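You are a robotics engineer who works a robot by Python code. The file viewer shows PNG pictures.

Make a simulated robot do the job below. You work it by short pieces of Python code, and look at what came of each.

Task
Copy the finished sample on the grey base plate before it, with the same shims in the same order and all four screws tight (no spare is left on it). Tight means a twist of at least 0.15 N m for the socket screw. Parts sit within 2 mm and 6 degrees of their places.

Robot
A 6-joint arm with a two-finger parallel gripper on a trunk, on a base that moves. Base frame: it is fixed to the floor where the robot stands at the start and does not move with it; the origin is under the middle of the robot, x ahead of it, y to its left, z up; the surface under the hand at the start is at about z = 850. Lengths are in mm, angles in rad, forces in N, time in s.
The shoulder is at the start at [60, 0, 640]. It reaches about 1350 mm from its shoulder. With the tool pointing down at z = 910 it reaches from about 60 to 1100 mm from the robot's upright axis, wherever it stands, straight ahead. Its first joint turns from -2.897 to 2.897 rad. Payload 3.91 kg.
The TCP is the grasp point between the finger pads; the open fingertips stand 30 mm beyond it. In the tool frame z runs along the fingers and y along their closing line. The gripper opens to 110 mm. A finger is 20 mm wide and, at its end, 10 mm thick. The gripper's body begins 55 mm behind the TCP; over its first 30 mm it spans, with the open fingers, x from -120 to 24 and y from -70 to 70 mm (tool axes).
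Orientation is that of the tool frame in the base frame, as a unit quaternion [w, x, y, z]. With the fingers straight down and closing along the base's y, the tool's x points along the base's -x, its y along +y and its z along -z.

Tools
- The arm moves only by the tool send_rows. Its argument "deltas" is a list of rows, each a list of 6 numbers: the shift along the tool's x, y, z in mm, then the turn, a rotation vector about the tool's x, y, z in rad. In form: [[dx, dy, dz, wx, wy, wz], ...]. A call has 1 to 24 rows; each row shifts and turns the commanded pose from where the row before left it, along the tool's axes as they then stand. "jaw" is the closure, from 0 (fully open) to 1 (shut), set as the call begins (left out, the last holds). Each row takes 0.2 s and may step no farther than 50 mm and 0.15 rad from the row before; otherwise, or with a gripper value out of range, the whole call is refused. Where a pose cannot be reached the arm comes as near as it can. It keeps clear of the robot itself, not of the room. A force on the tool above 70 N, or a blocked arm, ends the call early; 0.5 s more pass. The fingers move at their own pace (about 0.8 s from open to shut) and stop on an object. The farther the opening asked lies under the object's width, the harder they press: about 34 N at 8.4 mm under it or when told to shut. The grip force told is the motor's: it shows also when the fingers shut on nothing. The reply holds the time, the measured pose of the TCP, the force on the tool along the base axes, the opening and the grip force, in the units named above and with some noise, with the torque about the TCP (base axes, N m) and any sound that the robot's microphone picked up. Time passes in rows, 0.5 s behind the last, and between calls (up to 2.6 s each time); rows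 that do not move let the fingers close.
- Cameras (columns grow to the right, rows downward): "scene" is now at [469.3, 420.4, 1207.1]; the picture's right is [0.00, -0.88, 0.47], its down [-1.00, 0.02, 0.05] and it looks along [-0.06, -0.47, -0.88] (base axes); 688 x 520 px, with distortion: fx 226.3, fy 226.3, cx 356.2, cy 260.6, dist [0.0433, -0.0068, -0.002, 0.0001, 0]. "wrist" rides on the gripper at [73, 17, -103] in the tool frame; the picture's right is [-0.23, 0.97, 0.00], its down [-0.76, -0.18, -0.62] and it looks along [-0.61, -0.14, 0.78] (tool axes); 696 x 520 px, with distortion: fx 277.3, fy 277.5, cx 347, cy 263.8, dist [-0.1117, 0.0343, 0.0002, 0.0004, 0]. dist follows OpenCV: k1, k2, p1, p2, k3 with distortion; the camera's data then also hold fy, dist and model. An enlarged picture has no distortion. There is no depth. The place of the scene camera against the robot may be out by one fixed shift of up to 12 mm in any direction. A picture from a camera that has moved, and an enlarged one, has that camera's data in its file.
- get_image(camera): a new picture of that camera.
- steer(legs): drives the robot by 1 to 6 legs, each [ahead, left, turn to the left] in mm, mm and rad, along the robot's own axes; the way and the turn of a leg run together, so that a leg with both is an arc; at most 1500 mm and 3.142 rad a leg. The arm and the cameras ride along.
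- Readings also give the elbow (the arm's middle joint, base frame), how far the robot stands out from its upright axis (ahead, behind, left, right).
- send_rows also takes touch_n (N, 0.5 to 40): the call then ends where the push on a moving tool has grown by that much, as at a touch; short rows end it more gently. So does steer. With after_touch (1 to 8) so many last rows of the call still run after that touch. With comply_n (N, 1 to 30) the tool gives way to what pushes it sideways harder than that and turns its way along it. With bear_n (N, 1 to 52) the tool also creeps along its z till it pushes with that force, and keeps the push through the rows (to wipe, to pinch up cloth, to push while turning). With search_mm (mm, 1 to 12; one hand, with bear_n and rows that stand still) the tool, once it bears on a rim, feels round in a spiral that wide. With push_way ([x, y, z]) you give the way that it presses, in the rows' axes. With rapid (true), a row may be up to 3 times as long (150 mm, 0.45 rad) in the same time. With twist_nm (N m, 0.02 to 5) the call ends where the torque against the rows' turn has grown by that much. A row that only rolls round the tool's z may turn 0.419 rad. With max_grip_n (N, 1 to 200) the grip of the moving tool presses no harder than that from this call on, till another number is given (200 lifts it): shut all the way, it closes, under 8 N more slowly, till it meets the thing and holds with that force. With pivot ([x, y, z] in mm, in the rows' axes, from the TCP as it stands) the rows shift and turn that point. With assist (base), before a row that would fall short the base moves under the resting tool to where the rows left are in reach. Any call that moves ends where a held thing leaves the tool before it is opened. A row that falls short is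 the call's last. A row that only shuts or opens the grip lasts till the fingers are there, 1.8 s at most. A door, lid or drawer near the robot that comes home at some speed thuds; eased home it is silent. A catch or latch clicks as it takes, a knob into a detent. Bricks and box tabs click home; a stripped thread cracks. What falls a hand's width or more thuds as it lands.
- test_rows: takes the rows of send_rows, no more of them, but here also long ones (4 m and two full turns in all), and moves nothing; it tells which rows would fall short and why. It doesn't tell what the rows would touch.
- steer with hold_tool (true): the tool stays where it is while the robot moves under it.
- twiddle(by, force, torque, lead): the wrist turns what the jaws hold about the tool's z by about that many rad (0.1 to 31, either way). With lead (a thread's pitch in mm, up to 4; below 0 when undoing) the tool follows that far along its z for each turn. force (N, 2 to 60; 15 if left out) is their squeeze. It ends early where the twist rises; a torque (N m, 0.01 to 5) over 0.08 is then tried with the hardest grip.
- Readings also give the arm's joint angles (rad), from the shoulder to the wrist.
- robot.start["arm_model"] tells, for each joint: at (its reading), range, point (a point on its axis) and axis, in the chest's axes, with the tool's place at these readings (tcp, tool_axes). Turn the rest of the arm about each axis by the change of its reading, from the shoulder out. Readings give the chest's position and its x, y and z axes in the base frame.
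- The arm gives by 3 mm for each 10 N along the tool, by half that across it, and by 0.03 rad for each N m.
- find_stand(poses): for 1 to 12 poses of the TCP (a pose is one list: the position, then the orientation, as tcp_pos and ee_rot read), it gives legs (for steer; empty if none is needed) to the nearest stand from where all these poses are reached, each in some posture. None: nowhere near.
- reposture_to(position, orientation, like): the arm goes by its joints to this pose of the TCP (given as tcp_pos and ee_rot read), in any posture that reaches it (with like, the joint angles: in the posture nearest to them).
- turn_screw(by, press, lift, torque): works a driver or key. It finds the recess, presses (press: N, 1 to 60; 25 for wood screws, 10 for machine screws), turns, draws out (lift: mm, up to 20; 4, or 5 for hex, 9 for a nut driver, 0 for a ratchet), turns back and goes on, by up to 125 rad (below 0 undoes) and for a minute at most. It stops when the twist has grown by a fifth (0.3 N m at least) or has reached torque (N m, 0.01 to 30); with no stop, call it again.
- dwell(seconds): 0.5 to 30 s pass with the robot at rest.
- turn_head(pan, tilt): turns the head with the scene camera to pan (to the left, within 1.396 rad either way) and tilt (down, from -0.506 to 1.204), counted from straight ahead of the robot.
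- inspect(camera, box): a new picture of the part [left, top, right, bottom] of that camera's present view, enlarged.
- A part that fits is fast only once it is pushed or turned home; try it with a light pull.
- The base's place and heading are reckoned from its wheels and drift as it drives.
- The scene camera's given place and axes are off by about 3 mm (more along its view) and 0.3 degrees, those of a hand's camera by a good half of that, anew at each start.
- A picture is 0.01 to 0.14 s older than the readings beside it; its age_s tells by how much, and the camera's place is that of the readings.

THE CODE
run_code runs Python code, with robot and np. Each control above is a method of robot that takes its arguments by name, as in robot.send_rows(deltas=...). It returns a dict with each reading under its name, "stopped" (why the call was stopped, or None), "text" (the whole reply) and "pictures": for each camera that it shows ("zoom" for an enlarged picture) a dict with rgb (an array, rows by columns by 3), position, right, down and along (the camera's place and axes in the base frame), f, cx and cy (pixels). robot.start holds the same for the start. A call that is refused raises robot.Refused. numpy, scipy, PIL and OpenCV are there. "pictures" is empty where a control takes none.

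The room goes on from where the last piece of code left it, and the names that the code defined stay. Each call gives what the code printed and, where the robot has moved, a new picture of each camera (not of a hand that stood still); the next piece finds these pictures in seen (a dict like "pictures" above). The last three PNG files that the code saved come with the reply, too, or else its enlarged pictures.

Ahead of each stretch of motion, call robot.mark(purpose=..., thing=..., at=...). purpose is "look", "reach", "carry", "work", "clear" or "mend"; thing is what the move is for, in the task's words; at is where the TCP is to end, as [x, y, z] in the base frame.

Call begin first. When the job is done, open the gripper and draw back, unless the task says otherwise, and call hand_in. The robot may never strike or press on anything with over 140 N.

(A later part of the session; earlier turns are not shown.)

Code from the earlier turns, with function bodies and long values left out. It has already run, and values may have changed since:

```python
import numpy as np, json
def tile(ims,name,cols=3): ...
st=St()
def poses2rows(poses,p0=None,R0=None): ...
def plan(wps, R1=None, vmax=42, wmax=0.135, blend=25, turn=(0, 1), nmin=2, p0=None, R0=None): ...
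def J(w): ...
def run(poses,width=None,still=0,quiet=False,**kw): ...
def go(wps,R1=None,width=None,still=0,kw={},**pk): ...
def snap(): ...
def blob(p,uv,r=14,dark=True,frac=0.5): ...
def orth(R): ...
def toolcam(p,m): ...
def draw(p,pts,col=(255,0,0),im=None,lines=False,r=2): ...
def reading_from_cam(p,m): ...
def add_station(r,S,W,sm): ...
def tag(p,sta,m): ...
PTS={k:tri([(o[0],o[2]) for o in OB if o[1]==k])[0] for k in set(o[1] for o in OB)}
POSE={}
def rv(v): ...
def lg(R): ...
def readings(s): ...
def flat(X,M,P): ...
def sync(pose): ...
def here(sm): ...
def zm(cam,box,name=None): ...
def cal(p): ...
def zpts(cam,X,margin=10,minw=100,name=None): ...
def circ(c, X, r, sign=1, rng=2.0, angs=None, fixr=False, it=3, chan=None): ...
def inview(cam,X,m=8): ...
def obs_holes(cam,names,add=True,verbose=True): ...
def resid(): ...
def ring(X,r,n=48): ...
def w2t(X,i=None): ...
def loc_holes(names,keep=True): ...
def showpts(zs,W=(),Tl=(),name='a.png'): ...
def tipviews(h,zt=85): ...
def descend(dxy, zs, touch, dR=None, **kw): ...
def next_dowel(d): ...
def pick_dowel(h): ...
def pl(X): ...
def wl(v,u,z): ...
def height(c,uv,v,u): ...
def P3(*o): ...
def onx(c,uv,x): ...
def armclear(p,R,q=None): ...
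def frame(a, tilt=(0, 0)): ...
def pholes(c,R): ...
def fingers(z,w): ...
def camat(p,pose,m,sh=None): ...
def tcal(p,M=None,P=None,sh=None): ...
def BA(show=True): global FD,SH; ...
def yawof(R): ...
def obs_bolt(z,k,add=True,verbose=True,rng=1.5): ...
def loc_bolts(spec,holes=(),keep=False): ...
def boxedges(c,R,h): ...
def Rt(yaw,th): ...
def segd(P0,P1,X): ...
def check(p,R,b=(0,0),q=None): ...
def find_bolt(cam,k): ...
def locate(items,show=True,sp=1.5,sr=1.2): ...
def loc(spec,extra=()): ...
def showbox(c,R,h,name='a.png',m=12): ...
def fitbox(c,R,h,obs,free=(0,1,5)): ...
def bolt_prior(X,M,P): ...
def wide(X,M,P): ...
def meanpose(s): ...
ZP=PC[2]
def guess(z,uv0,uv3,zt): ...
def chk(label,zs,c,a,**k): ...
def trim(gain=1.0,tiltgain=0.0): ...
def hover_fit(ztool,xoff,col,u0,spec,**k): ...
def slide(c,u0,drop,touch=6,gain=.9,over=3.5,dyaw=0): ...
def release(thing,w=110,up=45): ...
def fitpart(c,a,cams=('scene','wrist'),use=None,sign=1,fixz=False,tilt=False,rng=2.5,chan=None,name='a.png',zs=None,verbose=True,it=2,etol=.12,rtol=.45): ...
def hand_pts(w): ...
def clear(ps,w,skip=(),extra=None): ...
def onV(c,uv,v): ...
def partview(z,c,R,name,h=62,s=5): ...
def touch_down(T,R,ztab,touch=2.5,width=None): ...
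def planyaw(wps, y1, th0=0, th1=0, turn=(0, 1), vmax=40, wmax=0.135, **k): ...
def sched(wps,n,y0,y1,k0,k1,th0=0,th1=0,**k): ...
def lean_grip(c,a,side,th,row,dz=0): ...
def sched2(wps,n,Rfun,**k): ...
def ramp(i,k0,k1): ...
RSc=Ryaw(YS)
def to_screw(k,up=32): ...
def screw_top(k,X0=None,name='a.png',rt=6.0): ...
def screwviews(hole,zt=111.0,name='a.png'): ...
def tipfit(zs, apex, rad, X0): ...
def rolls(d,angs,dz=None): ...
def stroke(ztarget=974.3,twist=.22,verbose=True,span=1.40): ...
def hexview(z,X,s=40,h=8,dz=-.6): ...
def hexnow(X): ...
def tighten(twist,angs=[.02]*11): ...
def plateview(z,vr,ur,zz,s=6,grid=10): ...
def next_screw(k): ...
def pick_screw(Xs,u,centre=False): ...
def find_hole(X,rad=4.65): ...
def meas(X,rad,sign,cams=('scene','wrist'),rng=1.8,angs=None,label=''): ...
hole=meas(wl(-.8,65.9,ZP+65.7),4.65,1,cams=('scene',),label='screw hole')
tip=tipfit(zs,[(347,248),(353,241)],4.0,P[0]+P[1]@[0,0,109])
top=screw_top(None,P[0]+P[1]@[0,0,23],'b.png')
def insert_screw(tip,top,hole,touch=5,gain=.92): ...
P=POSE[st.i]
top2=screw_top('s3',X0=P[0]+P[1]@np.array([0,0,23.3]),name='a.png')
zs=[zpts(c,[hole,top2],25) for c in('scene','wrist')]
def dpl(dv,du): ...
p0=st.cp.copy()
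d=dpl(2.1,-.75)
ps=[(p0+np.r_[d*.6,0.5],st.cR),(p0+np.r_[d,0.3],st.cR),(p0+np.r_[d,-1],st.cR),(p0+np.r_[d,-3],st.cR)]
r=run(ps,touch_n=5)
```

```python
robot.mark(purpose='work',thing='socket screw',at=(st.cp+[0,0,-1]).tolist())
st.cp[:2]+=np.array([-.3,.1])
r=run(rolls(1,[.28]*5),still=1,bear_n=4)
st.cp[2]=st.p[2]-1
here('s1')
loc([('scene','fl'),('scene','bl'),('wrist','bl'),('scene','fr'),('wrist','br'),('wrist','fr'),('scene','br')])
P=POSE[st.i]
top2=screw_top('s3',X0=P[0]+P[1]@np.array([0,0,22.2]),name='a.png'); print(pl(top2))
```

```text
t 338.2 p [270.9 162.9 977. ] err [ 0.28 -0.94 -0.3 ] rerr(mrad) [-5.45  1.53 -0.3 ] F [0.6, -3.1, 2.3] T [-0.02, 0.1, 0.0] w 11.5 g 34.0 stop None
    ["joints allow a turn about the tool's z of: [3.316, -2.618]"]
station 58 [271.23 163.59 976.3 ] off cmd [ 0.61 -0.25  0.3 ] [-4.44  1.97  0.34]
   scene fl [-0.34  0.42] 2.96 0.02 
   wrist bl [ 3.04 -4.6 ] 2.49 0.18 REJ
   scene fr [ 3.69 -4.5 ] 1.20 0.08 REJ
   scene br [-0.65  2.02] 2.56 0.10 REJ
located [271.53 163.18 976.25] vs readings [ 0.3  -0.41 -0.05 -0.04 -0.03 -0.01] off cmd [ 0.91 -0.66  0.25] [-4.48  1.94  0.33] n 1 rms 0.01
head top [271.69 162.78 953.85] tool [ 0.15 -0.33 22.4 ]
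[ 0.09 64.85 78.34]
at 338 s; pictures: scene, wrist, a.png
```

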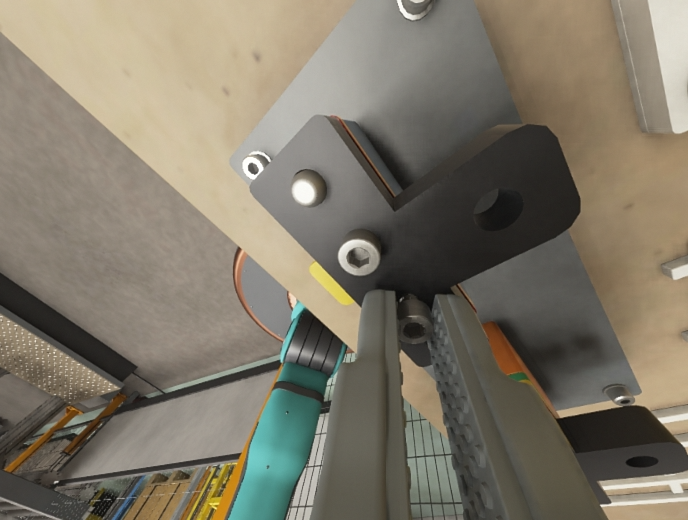

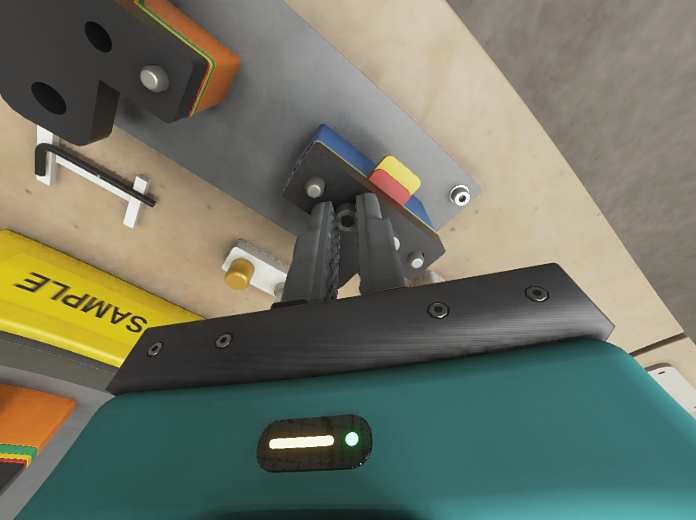

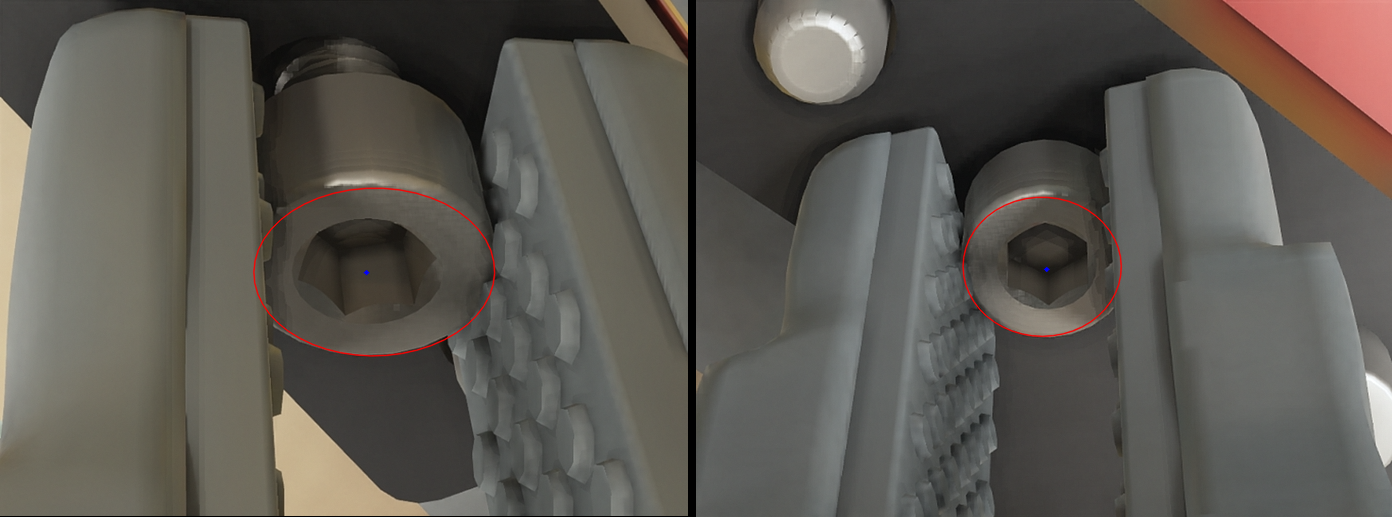

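```python
print({k:pl(PTS[k]) for k in ('s1','s2','s3')})
def next_screw(k,w=28):
    robot.mark(purpose='clear',thing='socket screw',at=(st.cp+[0,0,25]).tolist()); run([],width=w,still=1,quiet=True)
    T=np.r_[PTS[k][:2],PTS[k][2]+23.5]
    robot.mark(purpose='reach',thing='socket screw',at=T.tolist())
    ps=plan([np.r_[st.cp[:2],1003],np.r_[T[:2],1000],T],RSc,blend=[10,12],vmax=36,turn=(.15,.85))
    r=run(ps); here('s1'); return screw_top(k)
Xs=next_screw('s2')
```

```text
{'s1': array([105.25, 375.04,  65.95]), 's2': array([105.2 , 324.95,  66.26]), 's3': array([105.04, 274.87,  66.05])}
t 342.5 p [340.8 436.3 965.7] err [-0.93  1.88  0.43] rerr(mrad) [3.98 4.91 4.16] F [0.1, 0.3, 0.3] T [0.01, 0.01, 0.0] w 27.7 g 0.1 stop None
    ["joints allow a turn about the tool's z of: [4.363, -1.396]"]
station 59 [341.53 436.71 965.74] off cmd [-0.2   2.29  0.47] [2.82 5.27 3.66]
head top [340.83 435.62 941.67] tool [ 0.33  1.25 24.07]
at 342 s; pictures: scene, wrist, a.png
```

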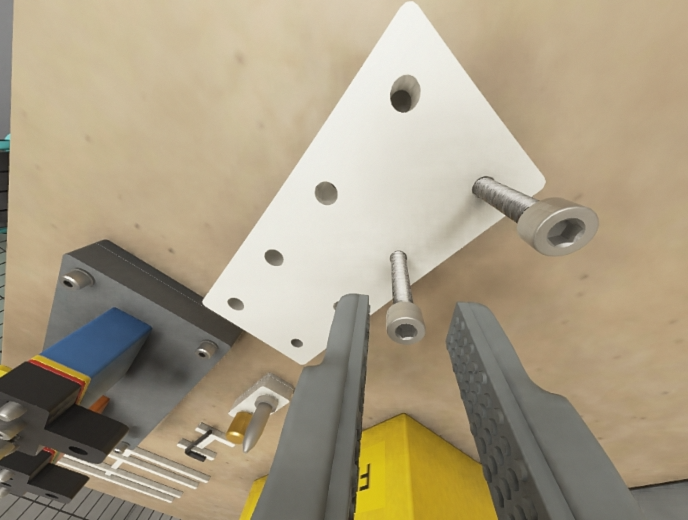

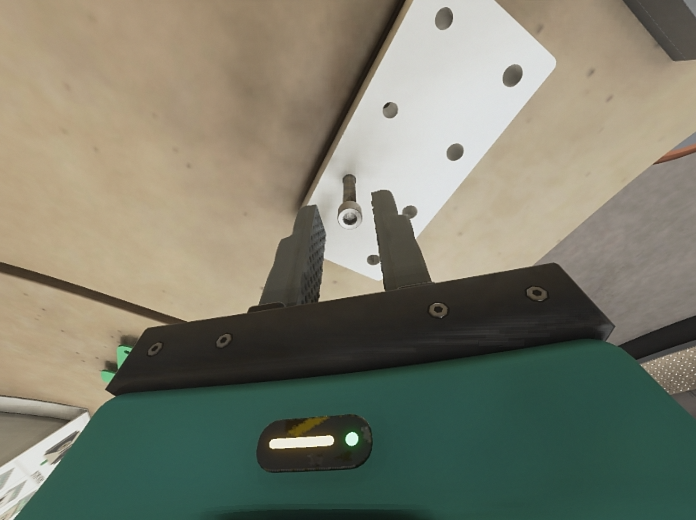

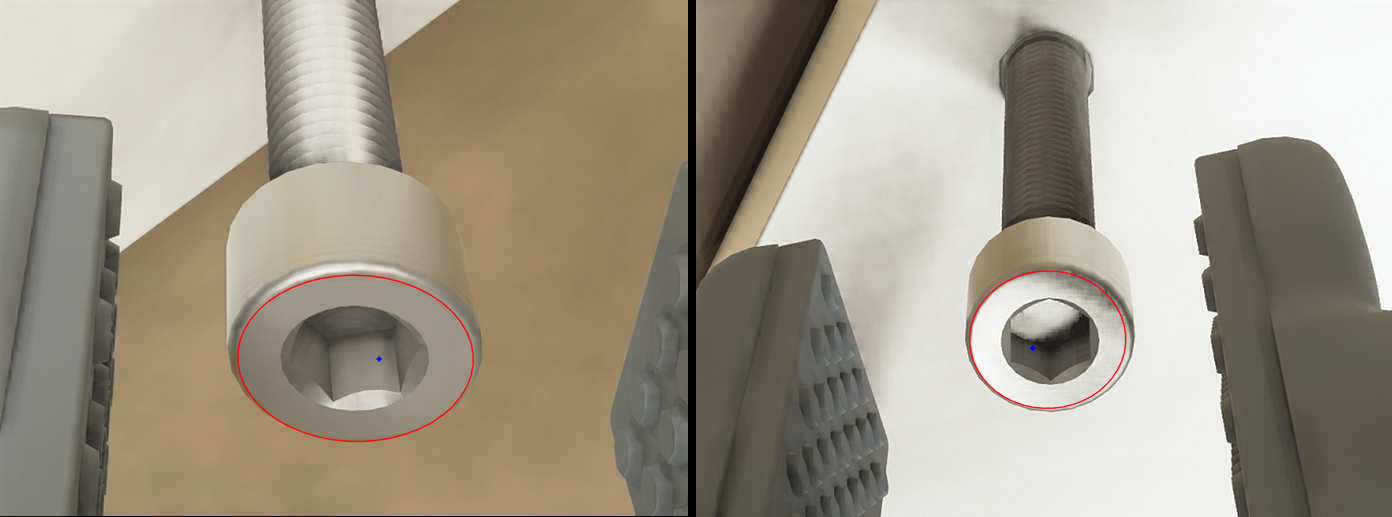

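```python
r=pick_screw(Xs,-65,centre=True)
loc([('scene','fl'),('scene','bl'),('wrist','bl'),('scene','fr'),('wrist','br'),('wrist','fr'),('scene','br')])
zs=screwviews(wl(0,-65,ZP+65.9),109,name='b.png')
P=POSE[st.i]
top=screw_top('s2',X0=P[0]+P[1]@np.array([0,0,23.2]),name='a.png')
```

```text
t 343.2 p [338.6 436.1 965. ] err [-2.23  0.48  0.13] rerr(mrad) [-2.58 -1.17  4.16] F [-0.4, 1.4, 1.7] T [0.06, 0.0, -0.01] w 11.8 g 33.9 stop None
    ['mean force: [0.39, 0.72, 1.22]', "joints allow a turn about the tool's z of: [4.363, -1.396]"]
t 347.7 p [ 288.4   33.  1060.7] err [-0.24 -1.04 -0.3 ] rerr(mrad) [-1.87  0.7   4.16] F [0.0, -0.1, 0.0] T [0.0, -0.03, 0.03] w 11.8 g 34.4 stop None
    ["joints allow a turn about the tool's z of: [5.061, -0.873]"]
station 60 [ 288.57   33.   1061.28] off cmd [-0.07 -1.03  0.28] [-3.43 -0.18  3.81]
   wrist bl [-0.73  1.43] 3.09 0.07 
   scene fr [0.07 1.33] 2.95 0.02 
   wrist br [-0.12  1.45] 2.97 0.02 
   wrist fr [-0.05  1.28] 2.96 0.02 
   scene br [-0.21  1.64] 2.85 0.04 
located [ 288.72   31.77 1061.38] vs readings [ 0.15 -1.23  0.1  -0.54 -0.44 -2.23] off cmd [ 0.07 -2.27  0.38] [-3.98 -0.61  1.58] n 5 rms 0.58
nominal tip - hole [ 0.14 -2.7  10.97]
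head top [ 289.03   31.68 1037.68] tool [ 0.22 -0.2  23.7 ]
at 348 s; pictures: scene, wrist, b.png, a.png
```

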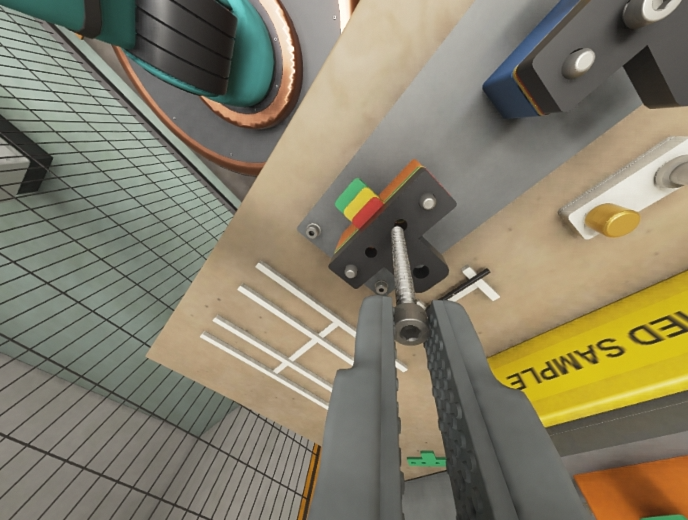

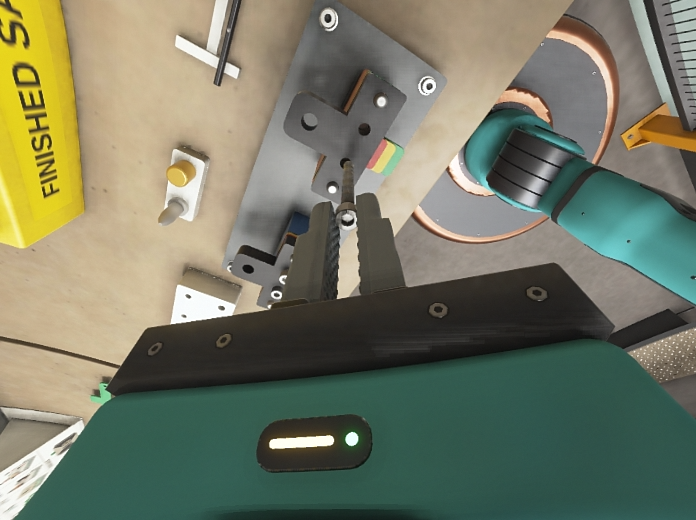

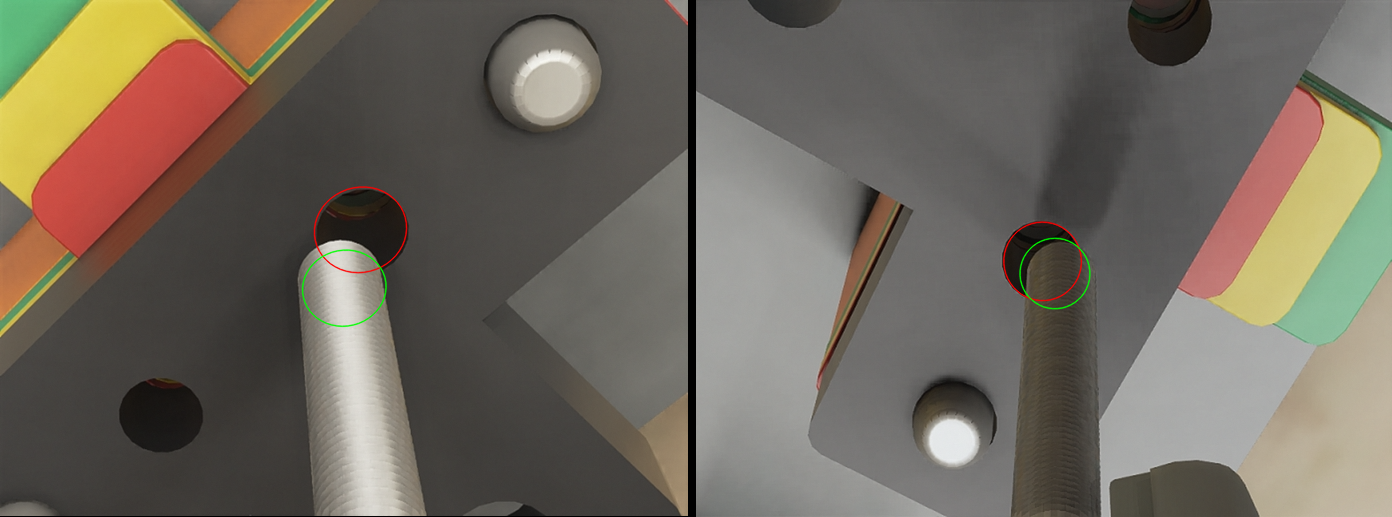

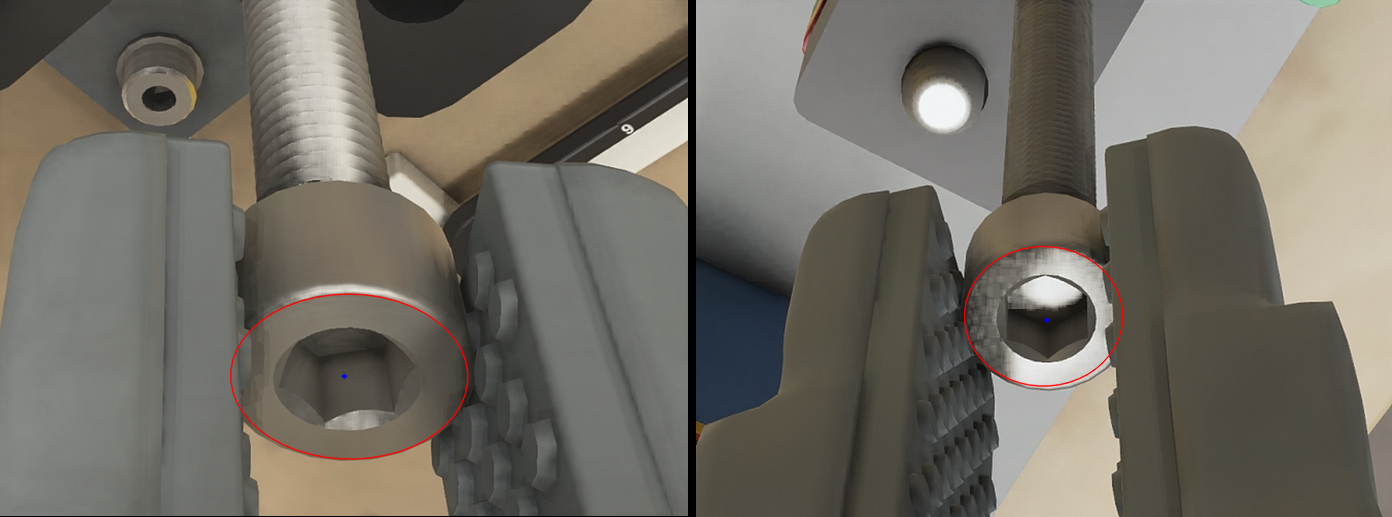

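```python
tip=tipfit(zs,[(340,240),(365,240)],4.0,P[0]+P[1]@np.array([0,0,109.5]))
h2=meas(wl(0,-95,ZP+65.9),4.65,1,label='outer hole')
h3=meas(wl(39,-80,ZP+65.9),6.25,1,label='pad hole')
print('tip',pl(tip),'top',pl(top))
z=zs[0]
Y=circ(cal(z),wl(0,-65,ZP+65.9),4.65,1,1.8,it=4); print(pl(Y[0]),Y[1:])
```

```text
tip [287.97  31.4  951.59] tool [ -0.65   0.49 109.79] res [-0.98 -0.08 -1.14  0.27]
  outer hole scene [  0.25 -95.07] r 4.65 e 0.02
  outer hole wrist [  0.08 -95.01] r 4.66 e 0.02
outer hole stereo [  0.14 -95.01  66.1 ] [0.05, 0.05]
  pad hole scene [ 39.3  -80.18] r 6.23 e 0.02
  pad hole wrist [ 39.13 -80.17] r 6.25 e 0.02
pad hole stereo [ 39.16 -80.17  66.06] [0.06, 0.06]
tip [ -1.01 -67.53  76.08] top [  0.07 -67.39 162.17]
[  0.35 -65.04  65.9 ] (np.float64(4.649913078760718), np.float64(0.021753307150533807))
at 348 s; pictures: 633_zoom.png, 634_zoom.png, 635_zoom.png
```

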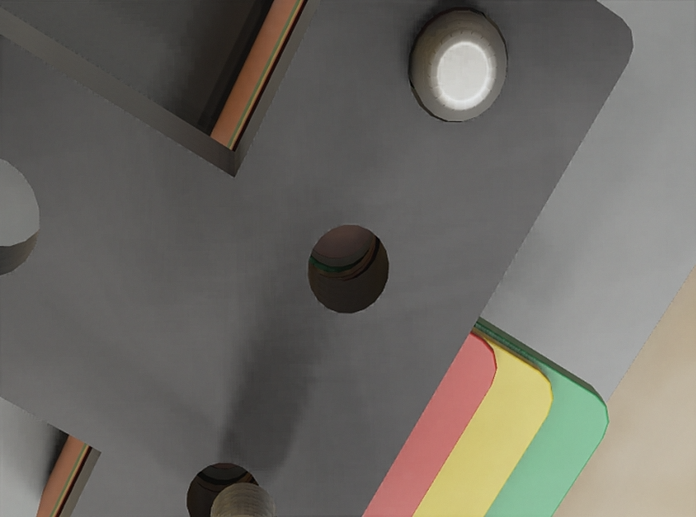

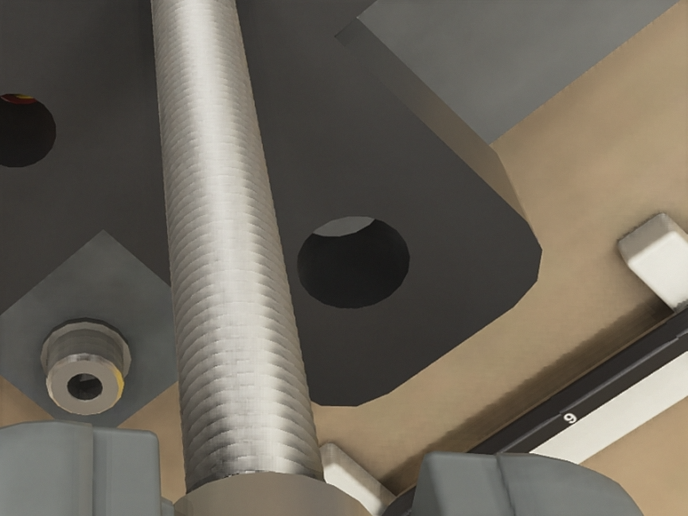

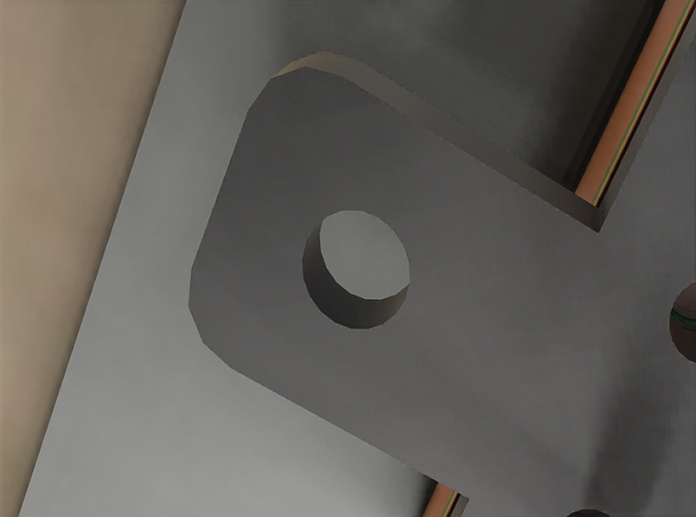

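```python
hole=wl(.2,-65.03,ZP+66.05)
r=insert_screw(tip,top,hole,gain=.85)
```

```text
t 352.8 p [287.9  34.6 978.2] err [-0.43 -1.4   2.78] rerr(mrad) [-1.87  0.7   4.16] F [2.5, -0.5, -0.5] T [-0.03, 0.01, -0.01] w 11.7 g 34.5 stop stopped in row 22: the force on the tool changed by as much as was asked; the commanded pose now lies on the row's line, as far along as the tool got
    ["joints allow a turn about the tool's z of: [5.061, -0.873]", "stopped in row 22: the force on the tool changed by as much as was asked; the commanded pose now lies on the row's line, as far along as the tool got"]
went down 83.17831027289253 of 74.57853328177657
at 353 s; pictures: scene, wrist
```

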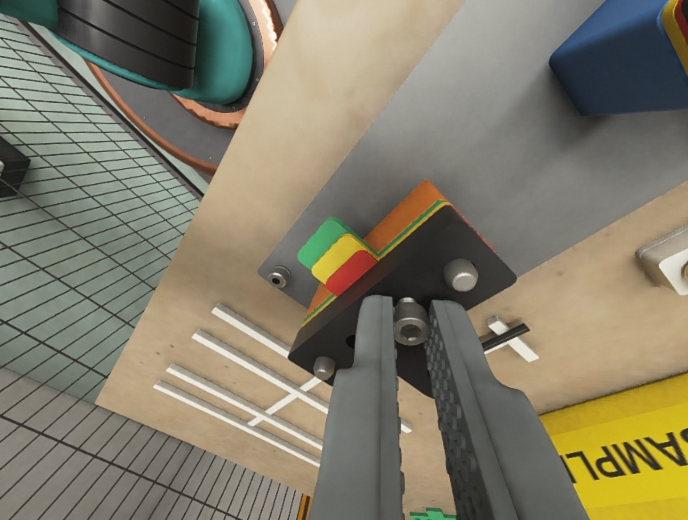

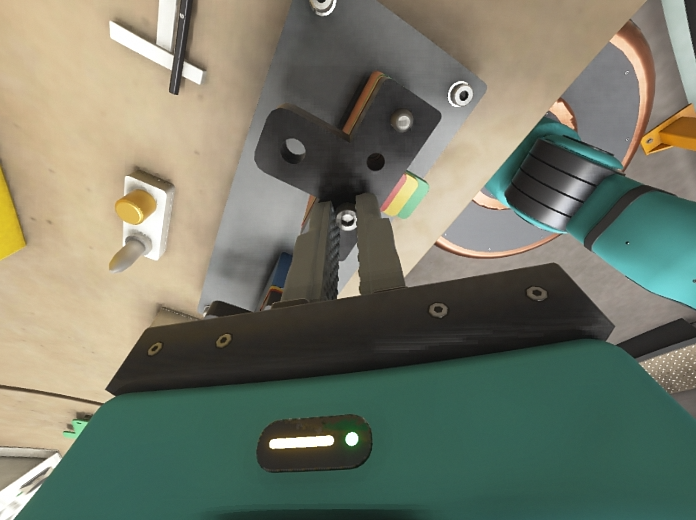

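```python
robot.mark(purpose='work',thing='socket screw',at=(st.cp+[0,0,-1]).tolist())
st.cp[:2]+=np.array([.3,0])
r=run(rolls(1,[.28]*5),still=1,bear_n=4)
st.cp[2]=st.p[2]-1
here('s1')
loc([('scene','fl'),('scene','bl'),('wrist','fr'),('wrist','br'),('scene','fr')])
P=POSE[st.i]
top2=screw_top('s3',X0=P[0]+P[1]@np.array([0,0,23.2]),name='a.png'); print(pl(top2))
```

```text
t 354.4 p [287.8  34.5 977.8] err [-0.83 -1.5  -0.4 ] rerr(mrad) [-0.98  1.74  4.17] F [-4.3, -0.6, 2.7] T [0.02, 0.2, 0.0] w 10.9 g 34.6 stop None
    ["joints allow a turn about the tool's z of: [3.665, -2.269]"]
station 61 [288.6   34.72 977.69] off cmd [-0.03 -1.28  0.89] [-0.94  2.62  3.64]
   wrist fr [0.02 0.7 ] 2.97 0.02 
   wrist br [-0.19  0.72] 2.90 0.05 
   scene fr [-3.25  4.62] 2.86 0.19 REJ
located [288.56  34.08 978.06] vs readings [-0.04 -0.64  0.37 -0.11 -0.1  -0.39] off cmd [-0.06 -1.92  1.26] [-1.05  2.53  3.25] n 2 rms 0.07
head top [288.9   33.95 954.56] tool [-0.12 -0.39 23.5 ]
[  0.25 -65.12  79.05]
at 354 s; pictures: scene, wrist, a.png
```

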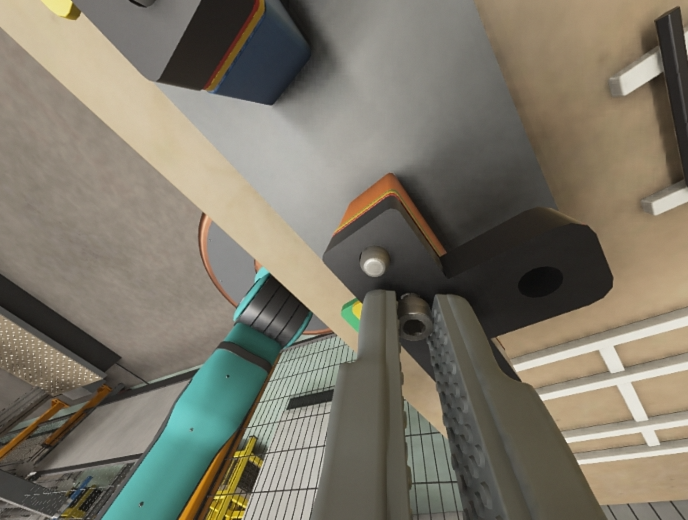

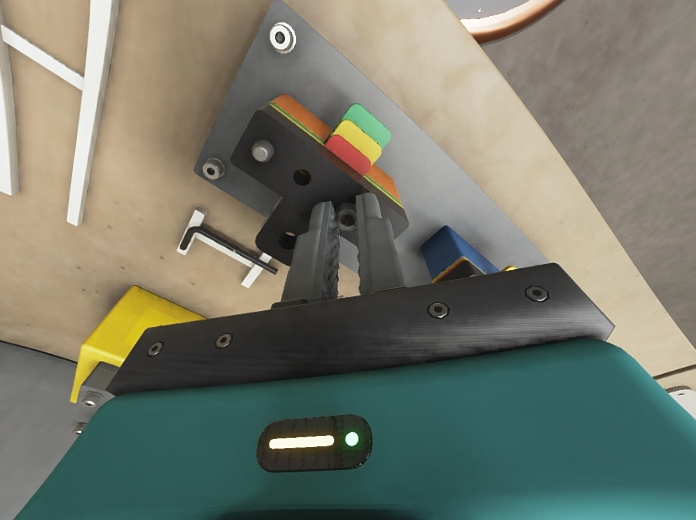

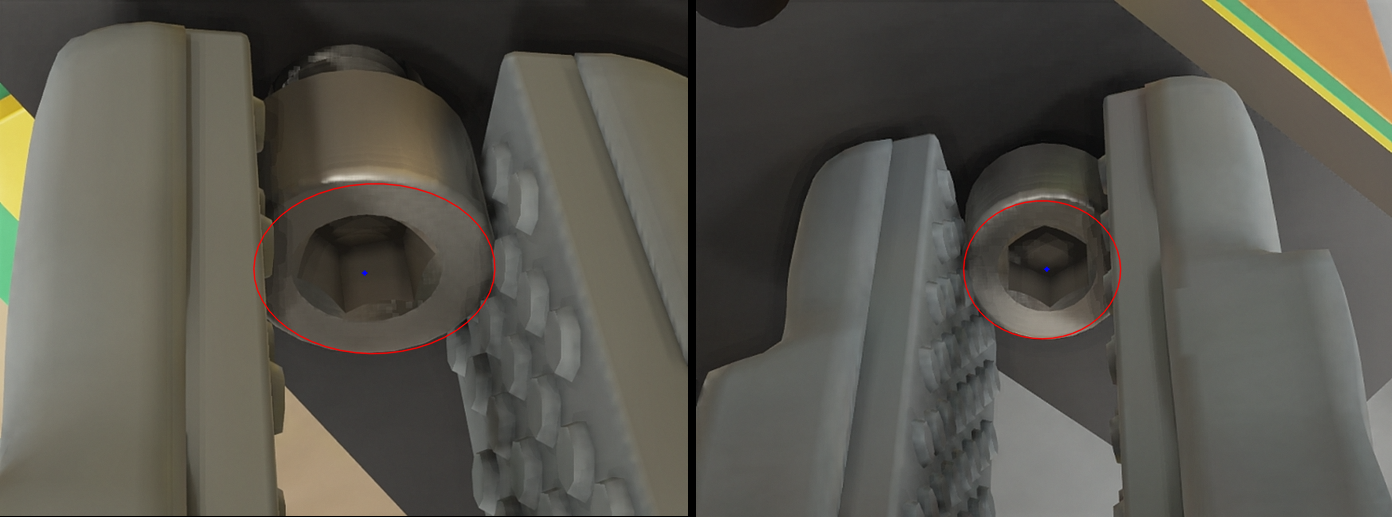

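```python
Xs=next_screw('s1')
```

```text
t 359.9 p [335.1 483.9 964.4] err [-0.11 -0.19 -0.56] rerr(mrad) [-4.45 -0.46  4.16] F [-0.4, 1.2, 0.1] T [0.0, 0.01, -0.02] w 28.5 g 0.0 stop None
    ["joints allow a turn about the tool's z of: [4.363, -1.396]"]
station 62 [334.83 483.68 964.33] off cmd [-0.38 -0.41 -0.63] [-4.62  0.34  2.63]
head top [334.11 485.59 941.26] tool [-1.86 -1.05 23.06]
at 360 s; pictures: scene, wrist, a.png
```

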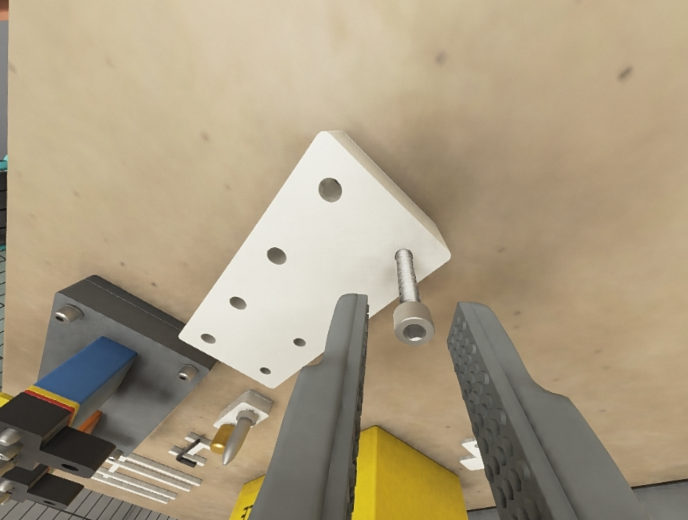

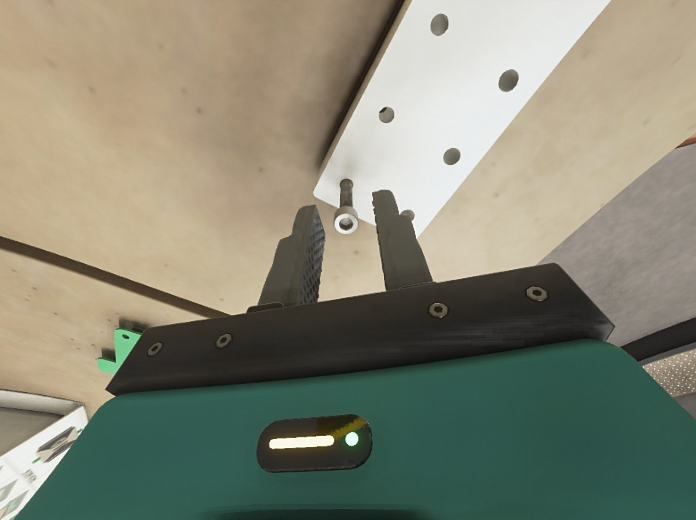

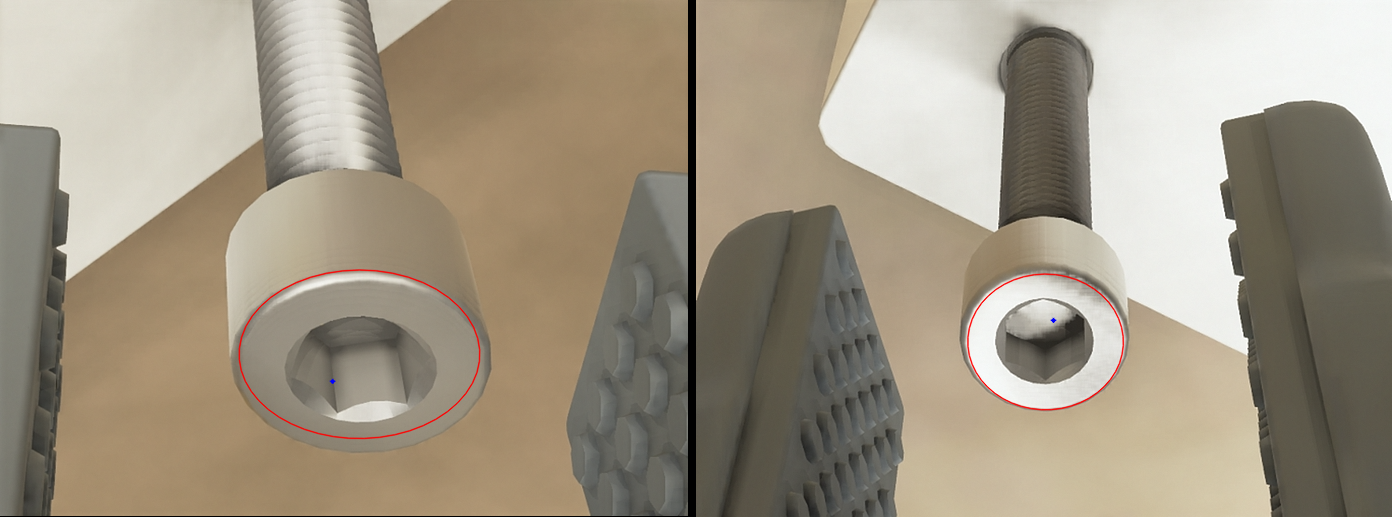

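```python
Z62={k:zpts('wrist',[wl(105,u,887)],25) for k,u in (('h225',225),('h275',275),('h325',325)) if inview('wrist',wl(105,u,887))}
Z62s={k:zpts('scene',[wl(105,u,887)],25) for k,u in (('h225',225),('h275',275),('h325',325)) if inview('scene',wl(105,u,887))}
print(Z62.keys(),Z62s.keys())
Xs=Xs+np.array([0.1,-.3,.2])
r=pick_screw(Xs,-95,centre=True)
loc([('scene','fl'),('scene','bl'),('wrist','bl'),('scene','fr'),('wrist','br'),('wrist','fr')])
zs=screwviews(wl(0.14,-95,ZP+66.1),109.5,name='b.png')
P=POSE[st.i]
top=screw_top('s1',X0=P[0]+P[1]@np.array([0,0,23.2]),name='a.png')
```

```text
dict_keys(['h275', 'h325']) dict_keys(['h225', 'h275', 'h325'])
t 360.8 p [334.6 484.8 963.3] err [ 0.39 -0.49 -1.36] rerr(mrad) [-4.45 -0.46  4.16] F [1.0, 0.2, 0.4] T [0.01, 0.02, -0.01] w 11.9 g 34.1 stop None
    ['mean force: [0.09, 0.39, -0.24]', "joints allow a turn about the tool's z of: [4.363, -1.396]"]
t 365.8 p [ 291.6    2.9 1060.3] err [-0.98 -1.4  -0.7 ] rerr(mrad) [-1.87  0.7   4.16] F [0.3, 0.1, -0.4] T [0.0, 0.0, -0.01] w 12.1 g 34.3 stop None
    ["joints allow a turn about the tool's z of: [5.061, -0.873]"]
station 63 [ 291.5     4.22 1060.47] off cmd [-1.08 -0.07 -0.53] [-4.42  0.85  3.24]
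   wrist bl [-1.33  0.67] 2.96 0.06 
   scene fr [-0.5   0.82] 2.96 0.02 
   wrist br [-0.71  0.93] 2.97 0.00 
   wrist fr [-0.57  0.74] 2.95 0.02 
located [ 292.19    3.4  1060.63] vs readings [ 0.69 -0.82  0.16  0.06 -0.17 -2.4 ] off cmd [-0.39 -0.9  -0.37] [-4.36  0.69  0.83] n 4 rms 0.59
nominal tip - hole [-0.6  -1.39  9.52]
head top [ 291.97    3.5  1037.83] tool [-0.28 -0.02 22.8 ]
at 366 s; pictures: scene, wrist, b.png, a.png
```

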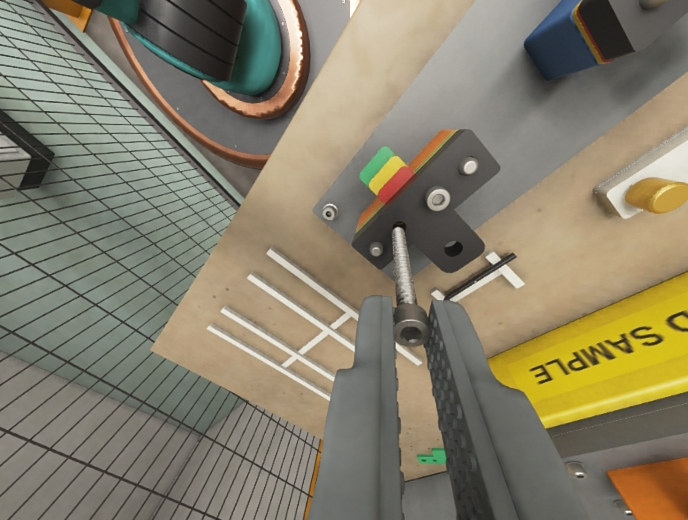

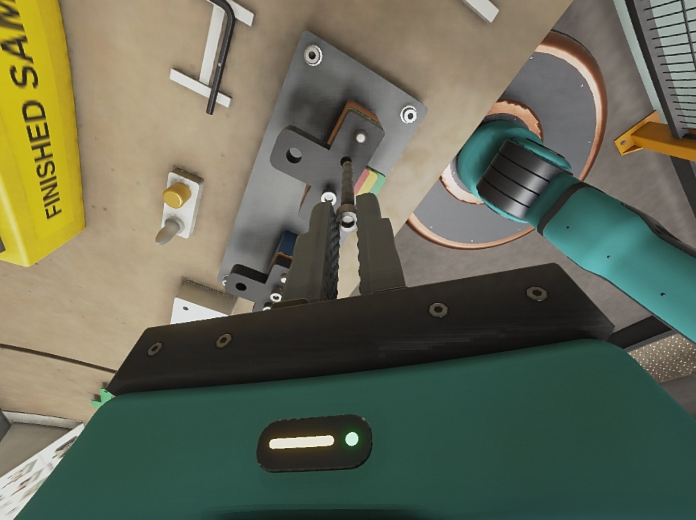

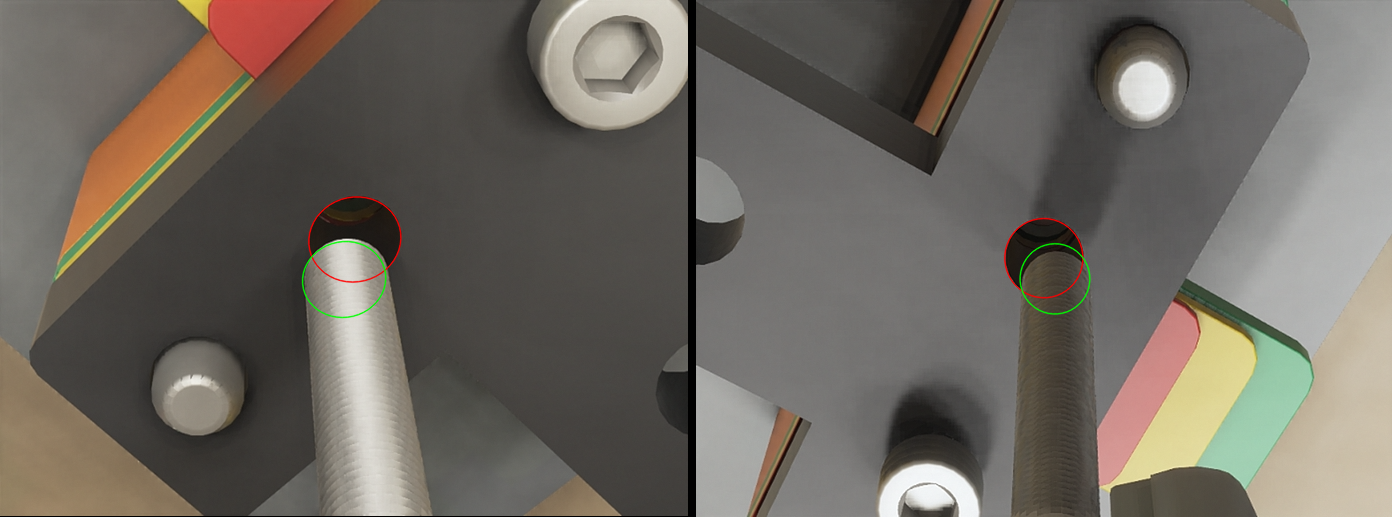

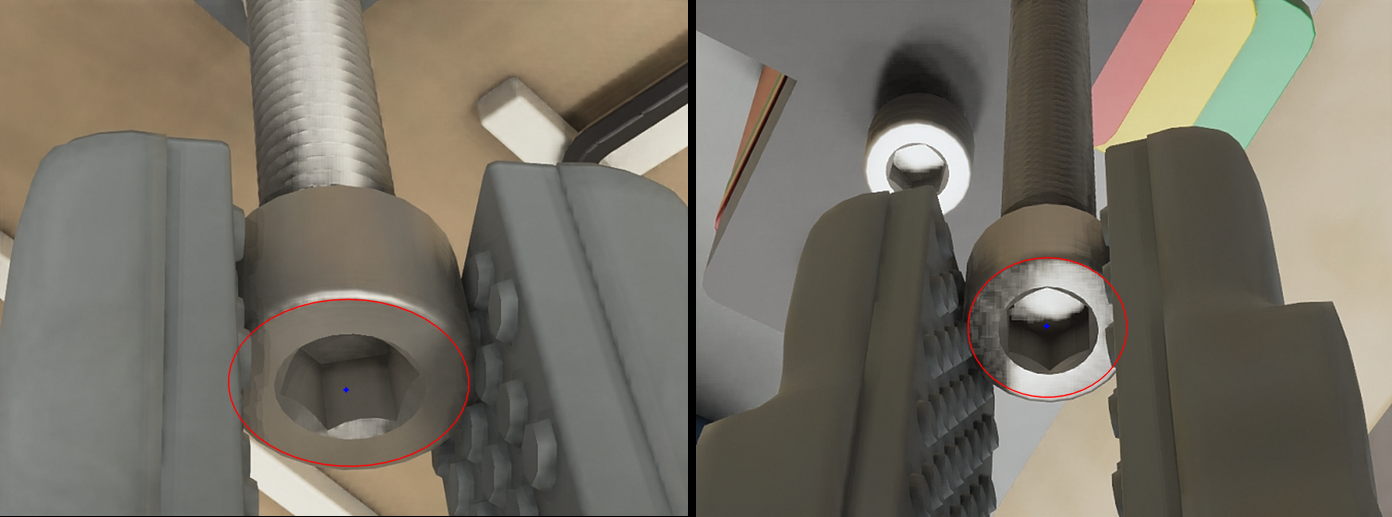

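```python
tip=tipfit(zs,[(347,239),(362,251)],4.0,P[0]+P[1]@np.array([0,0,109.5]))
print('tip',pl(tip),'top',pl(top))
Z63={}
for c in('scene','wrist'):
    Z63['key'+c]=zpts(c,[wl(134,-45,863),wl(170,-150,863),wl(117,-150,863)],8)
    Z63['pins'+c]=zpts(c,[wl(140,50,870),wl(140,110,915)],22) if inview(c,wl(140,110,915)) else None
tile([z['rgb'] for z in Z63.values() if z is not None],'c.png',2)
hole=wl(.1,-95.0,ZP+66.05)
r=insert_screw(tip,top,hole,gain=.85)
```

```text
tip [291.66   3.34 952.13] tool [ -0.62  -0.01 108.5 ] res [-2.13 -0.18 -2.48  0.59]
tip [ -1.04 -95.82  76.62] top [ -0.71 -95.71 162.32]
t 370.9 p [292.9   4.  976.2] err [-0.23 -0.96  1.32] rerr(mrad) [-1.87  0.7   4.16] F [-1.8, 2.5, 0.5] T [0.02, 0.01, -0.01] w 12.1 g 33.9 stop stopped in row 22: the force on the tool changed by as much as was asked; the commanded pose now lies on the row's line, as far along as the tool got
    ["joints allow a turn about the tool's z of: [5.061, -0.873]", "stopped in row 22: the force on the tool changed by as much as was asked; the commanded pose now lies on the row's line, as far along as the tool got"]
went down 84.43062083340692 of 75.12258412668689
at 371 s; pictures: scene, wrist, c.png
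```

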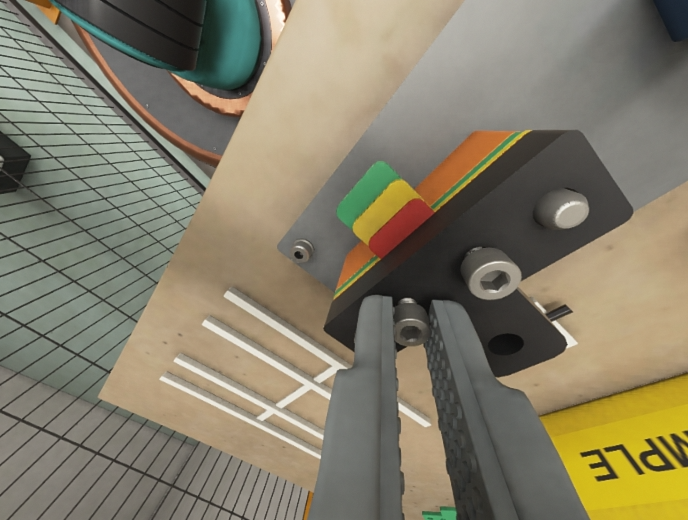

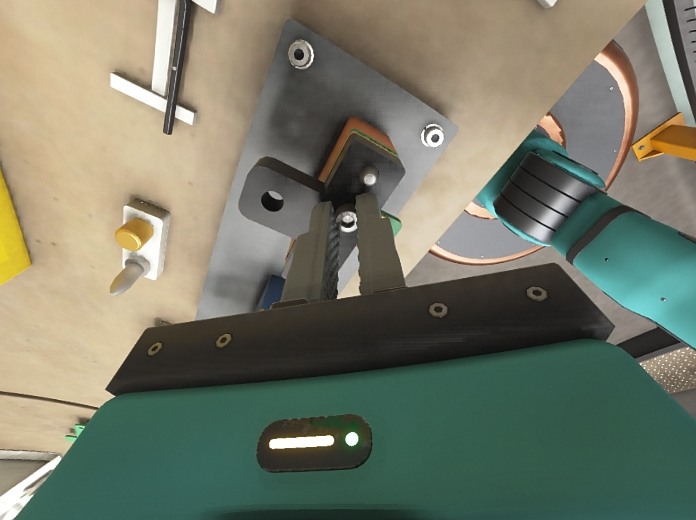

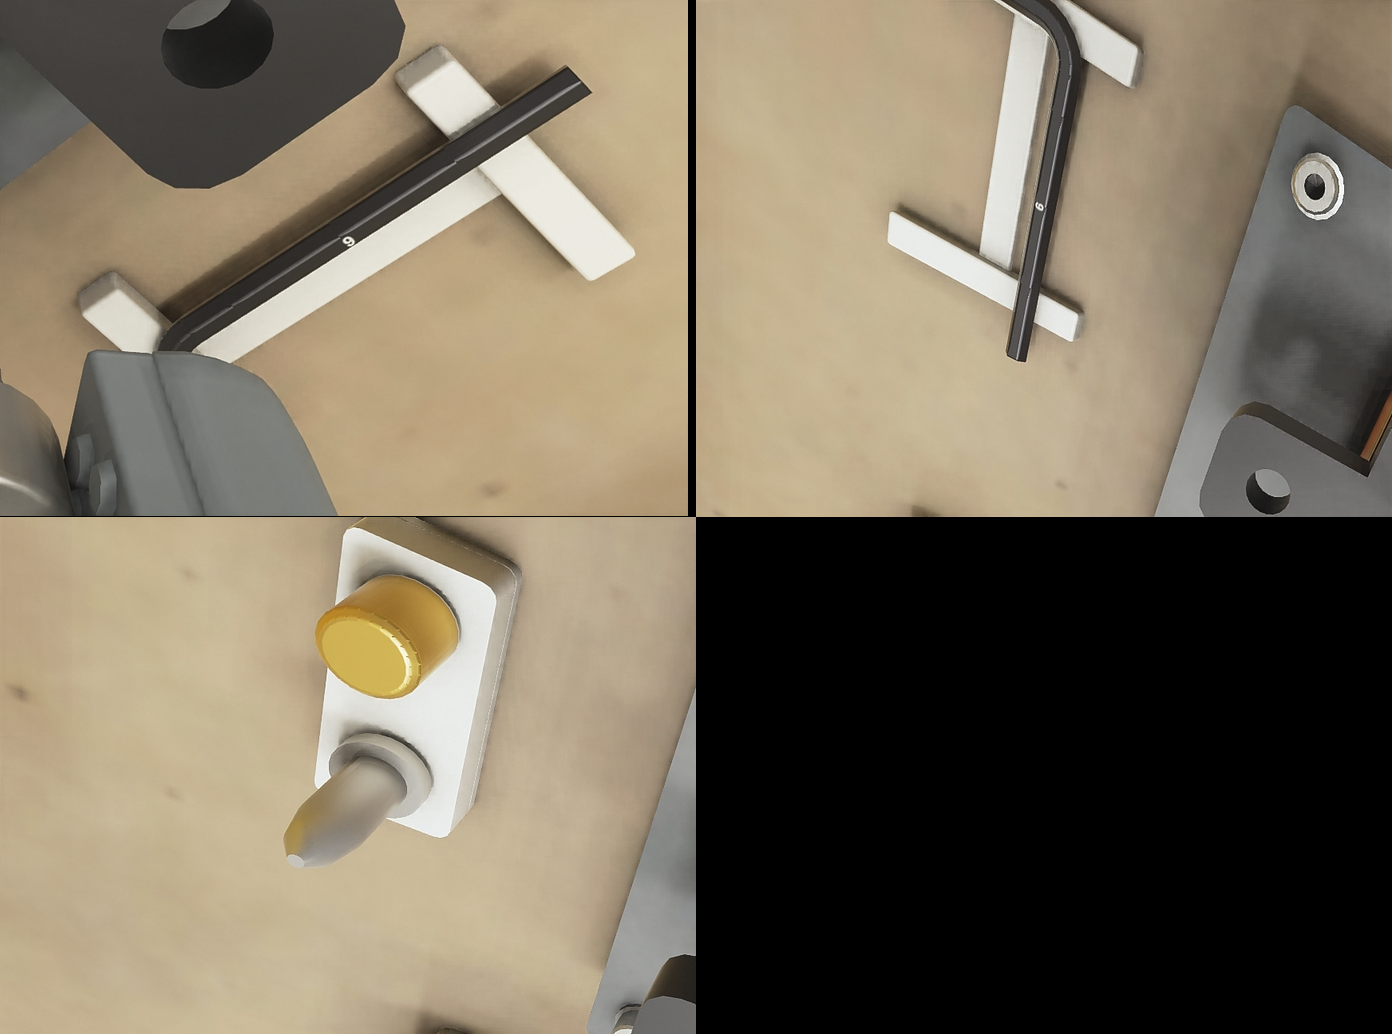

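```python
robot.mark(purpose='work',thing='socket screw',at=(st.cp+[0,0,-1]).tolist())
st.cp[:2]+=np.array([-.1,.2])
r=run(rolls(1,[.28]*5),still=1,bear_n=4)
st.cp[2]=st.p[2]-1
here('s1')
loc([('scene','fl'),('scene','bl'),('wrist','fr'),('wrist','br')])
P=POSE[st.i]
top2=screw_top('s3',X0=P[0]+P[1]@np.array([0,0,22.8]),name='a.png'); print(pl(top2))
```

```text
t 372.5 p [291.5   3.9 975.7] err [-1.53 -1.26 -0.5 ] rerr(mrad) [ 1.74  0.98 -0.3 ] F [-2.2, 3.1, 3.4] T [0.1, 0.18, 0.04] w 12.1 g 34.5 stop None
    ["joints allow a turn about the tool's z of: [3.665, -2.269]"]
station 64 [292.03   4.19 976.69] off cmd [-1.01 -0.97  1.99] [ 3.66  2.73 -1.25]
   wrist fr [-0.37  0.37] 2.98 0.02 
   wrist br [-0.62  0.34] 2.89 0.04 
located [292.36   3.84 977.13] vs readings [ 0.33 -0.36  0.44 -0.07 -0.12 -0.06] off cmd [-0.68 -1.32  2.43] [ 3.59  2.61 -1.31] n 2 rms 0.08
head top [292.6    4.42 954.33] tool [-0.58  0.01 22.8 ]
[  0.03 -94.88  78.82]
at 372 s; pictures: scene, wrist, a.png
```

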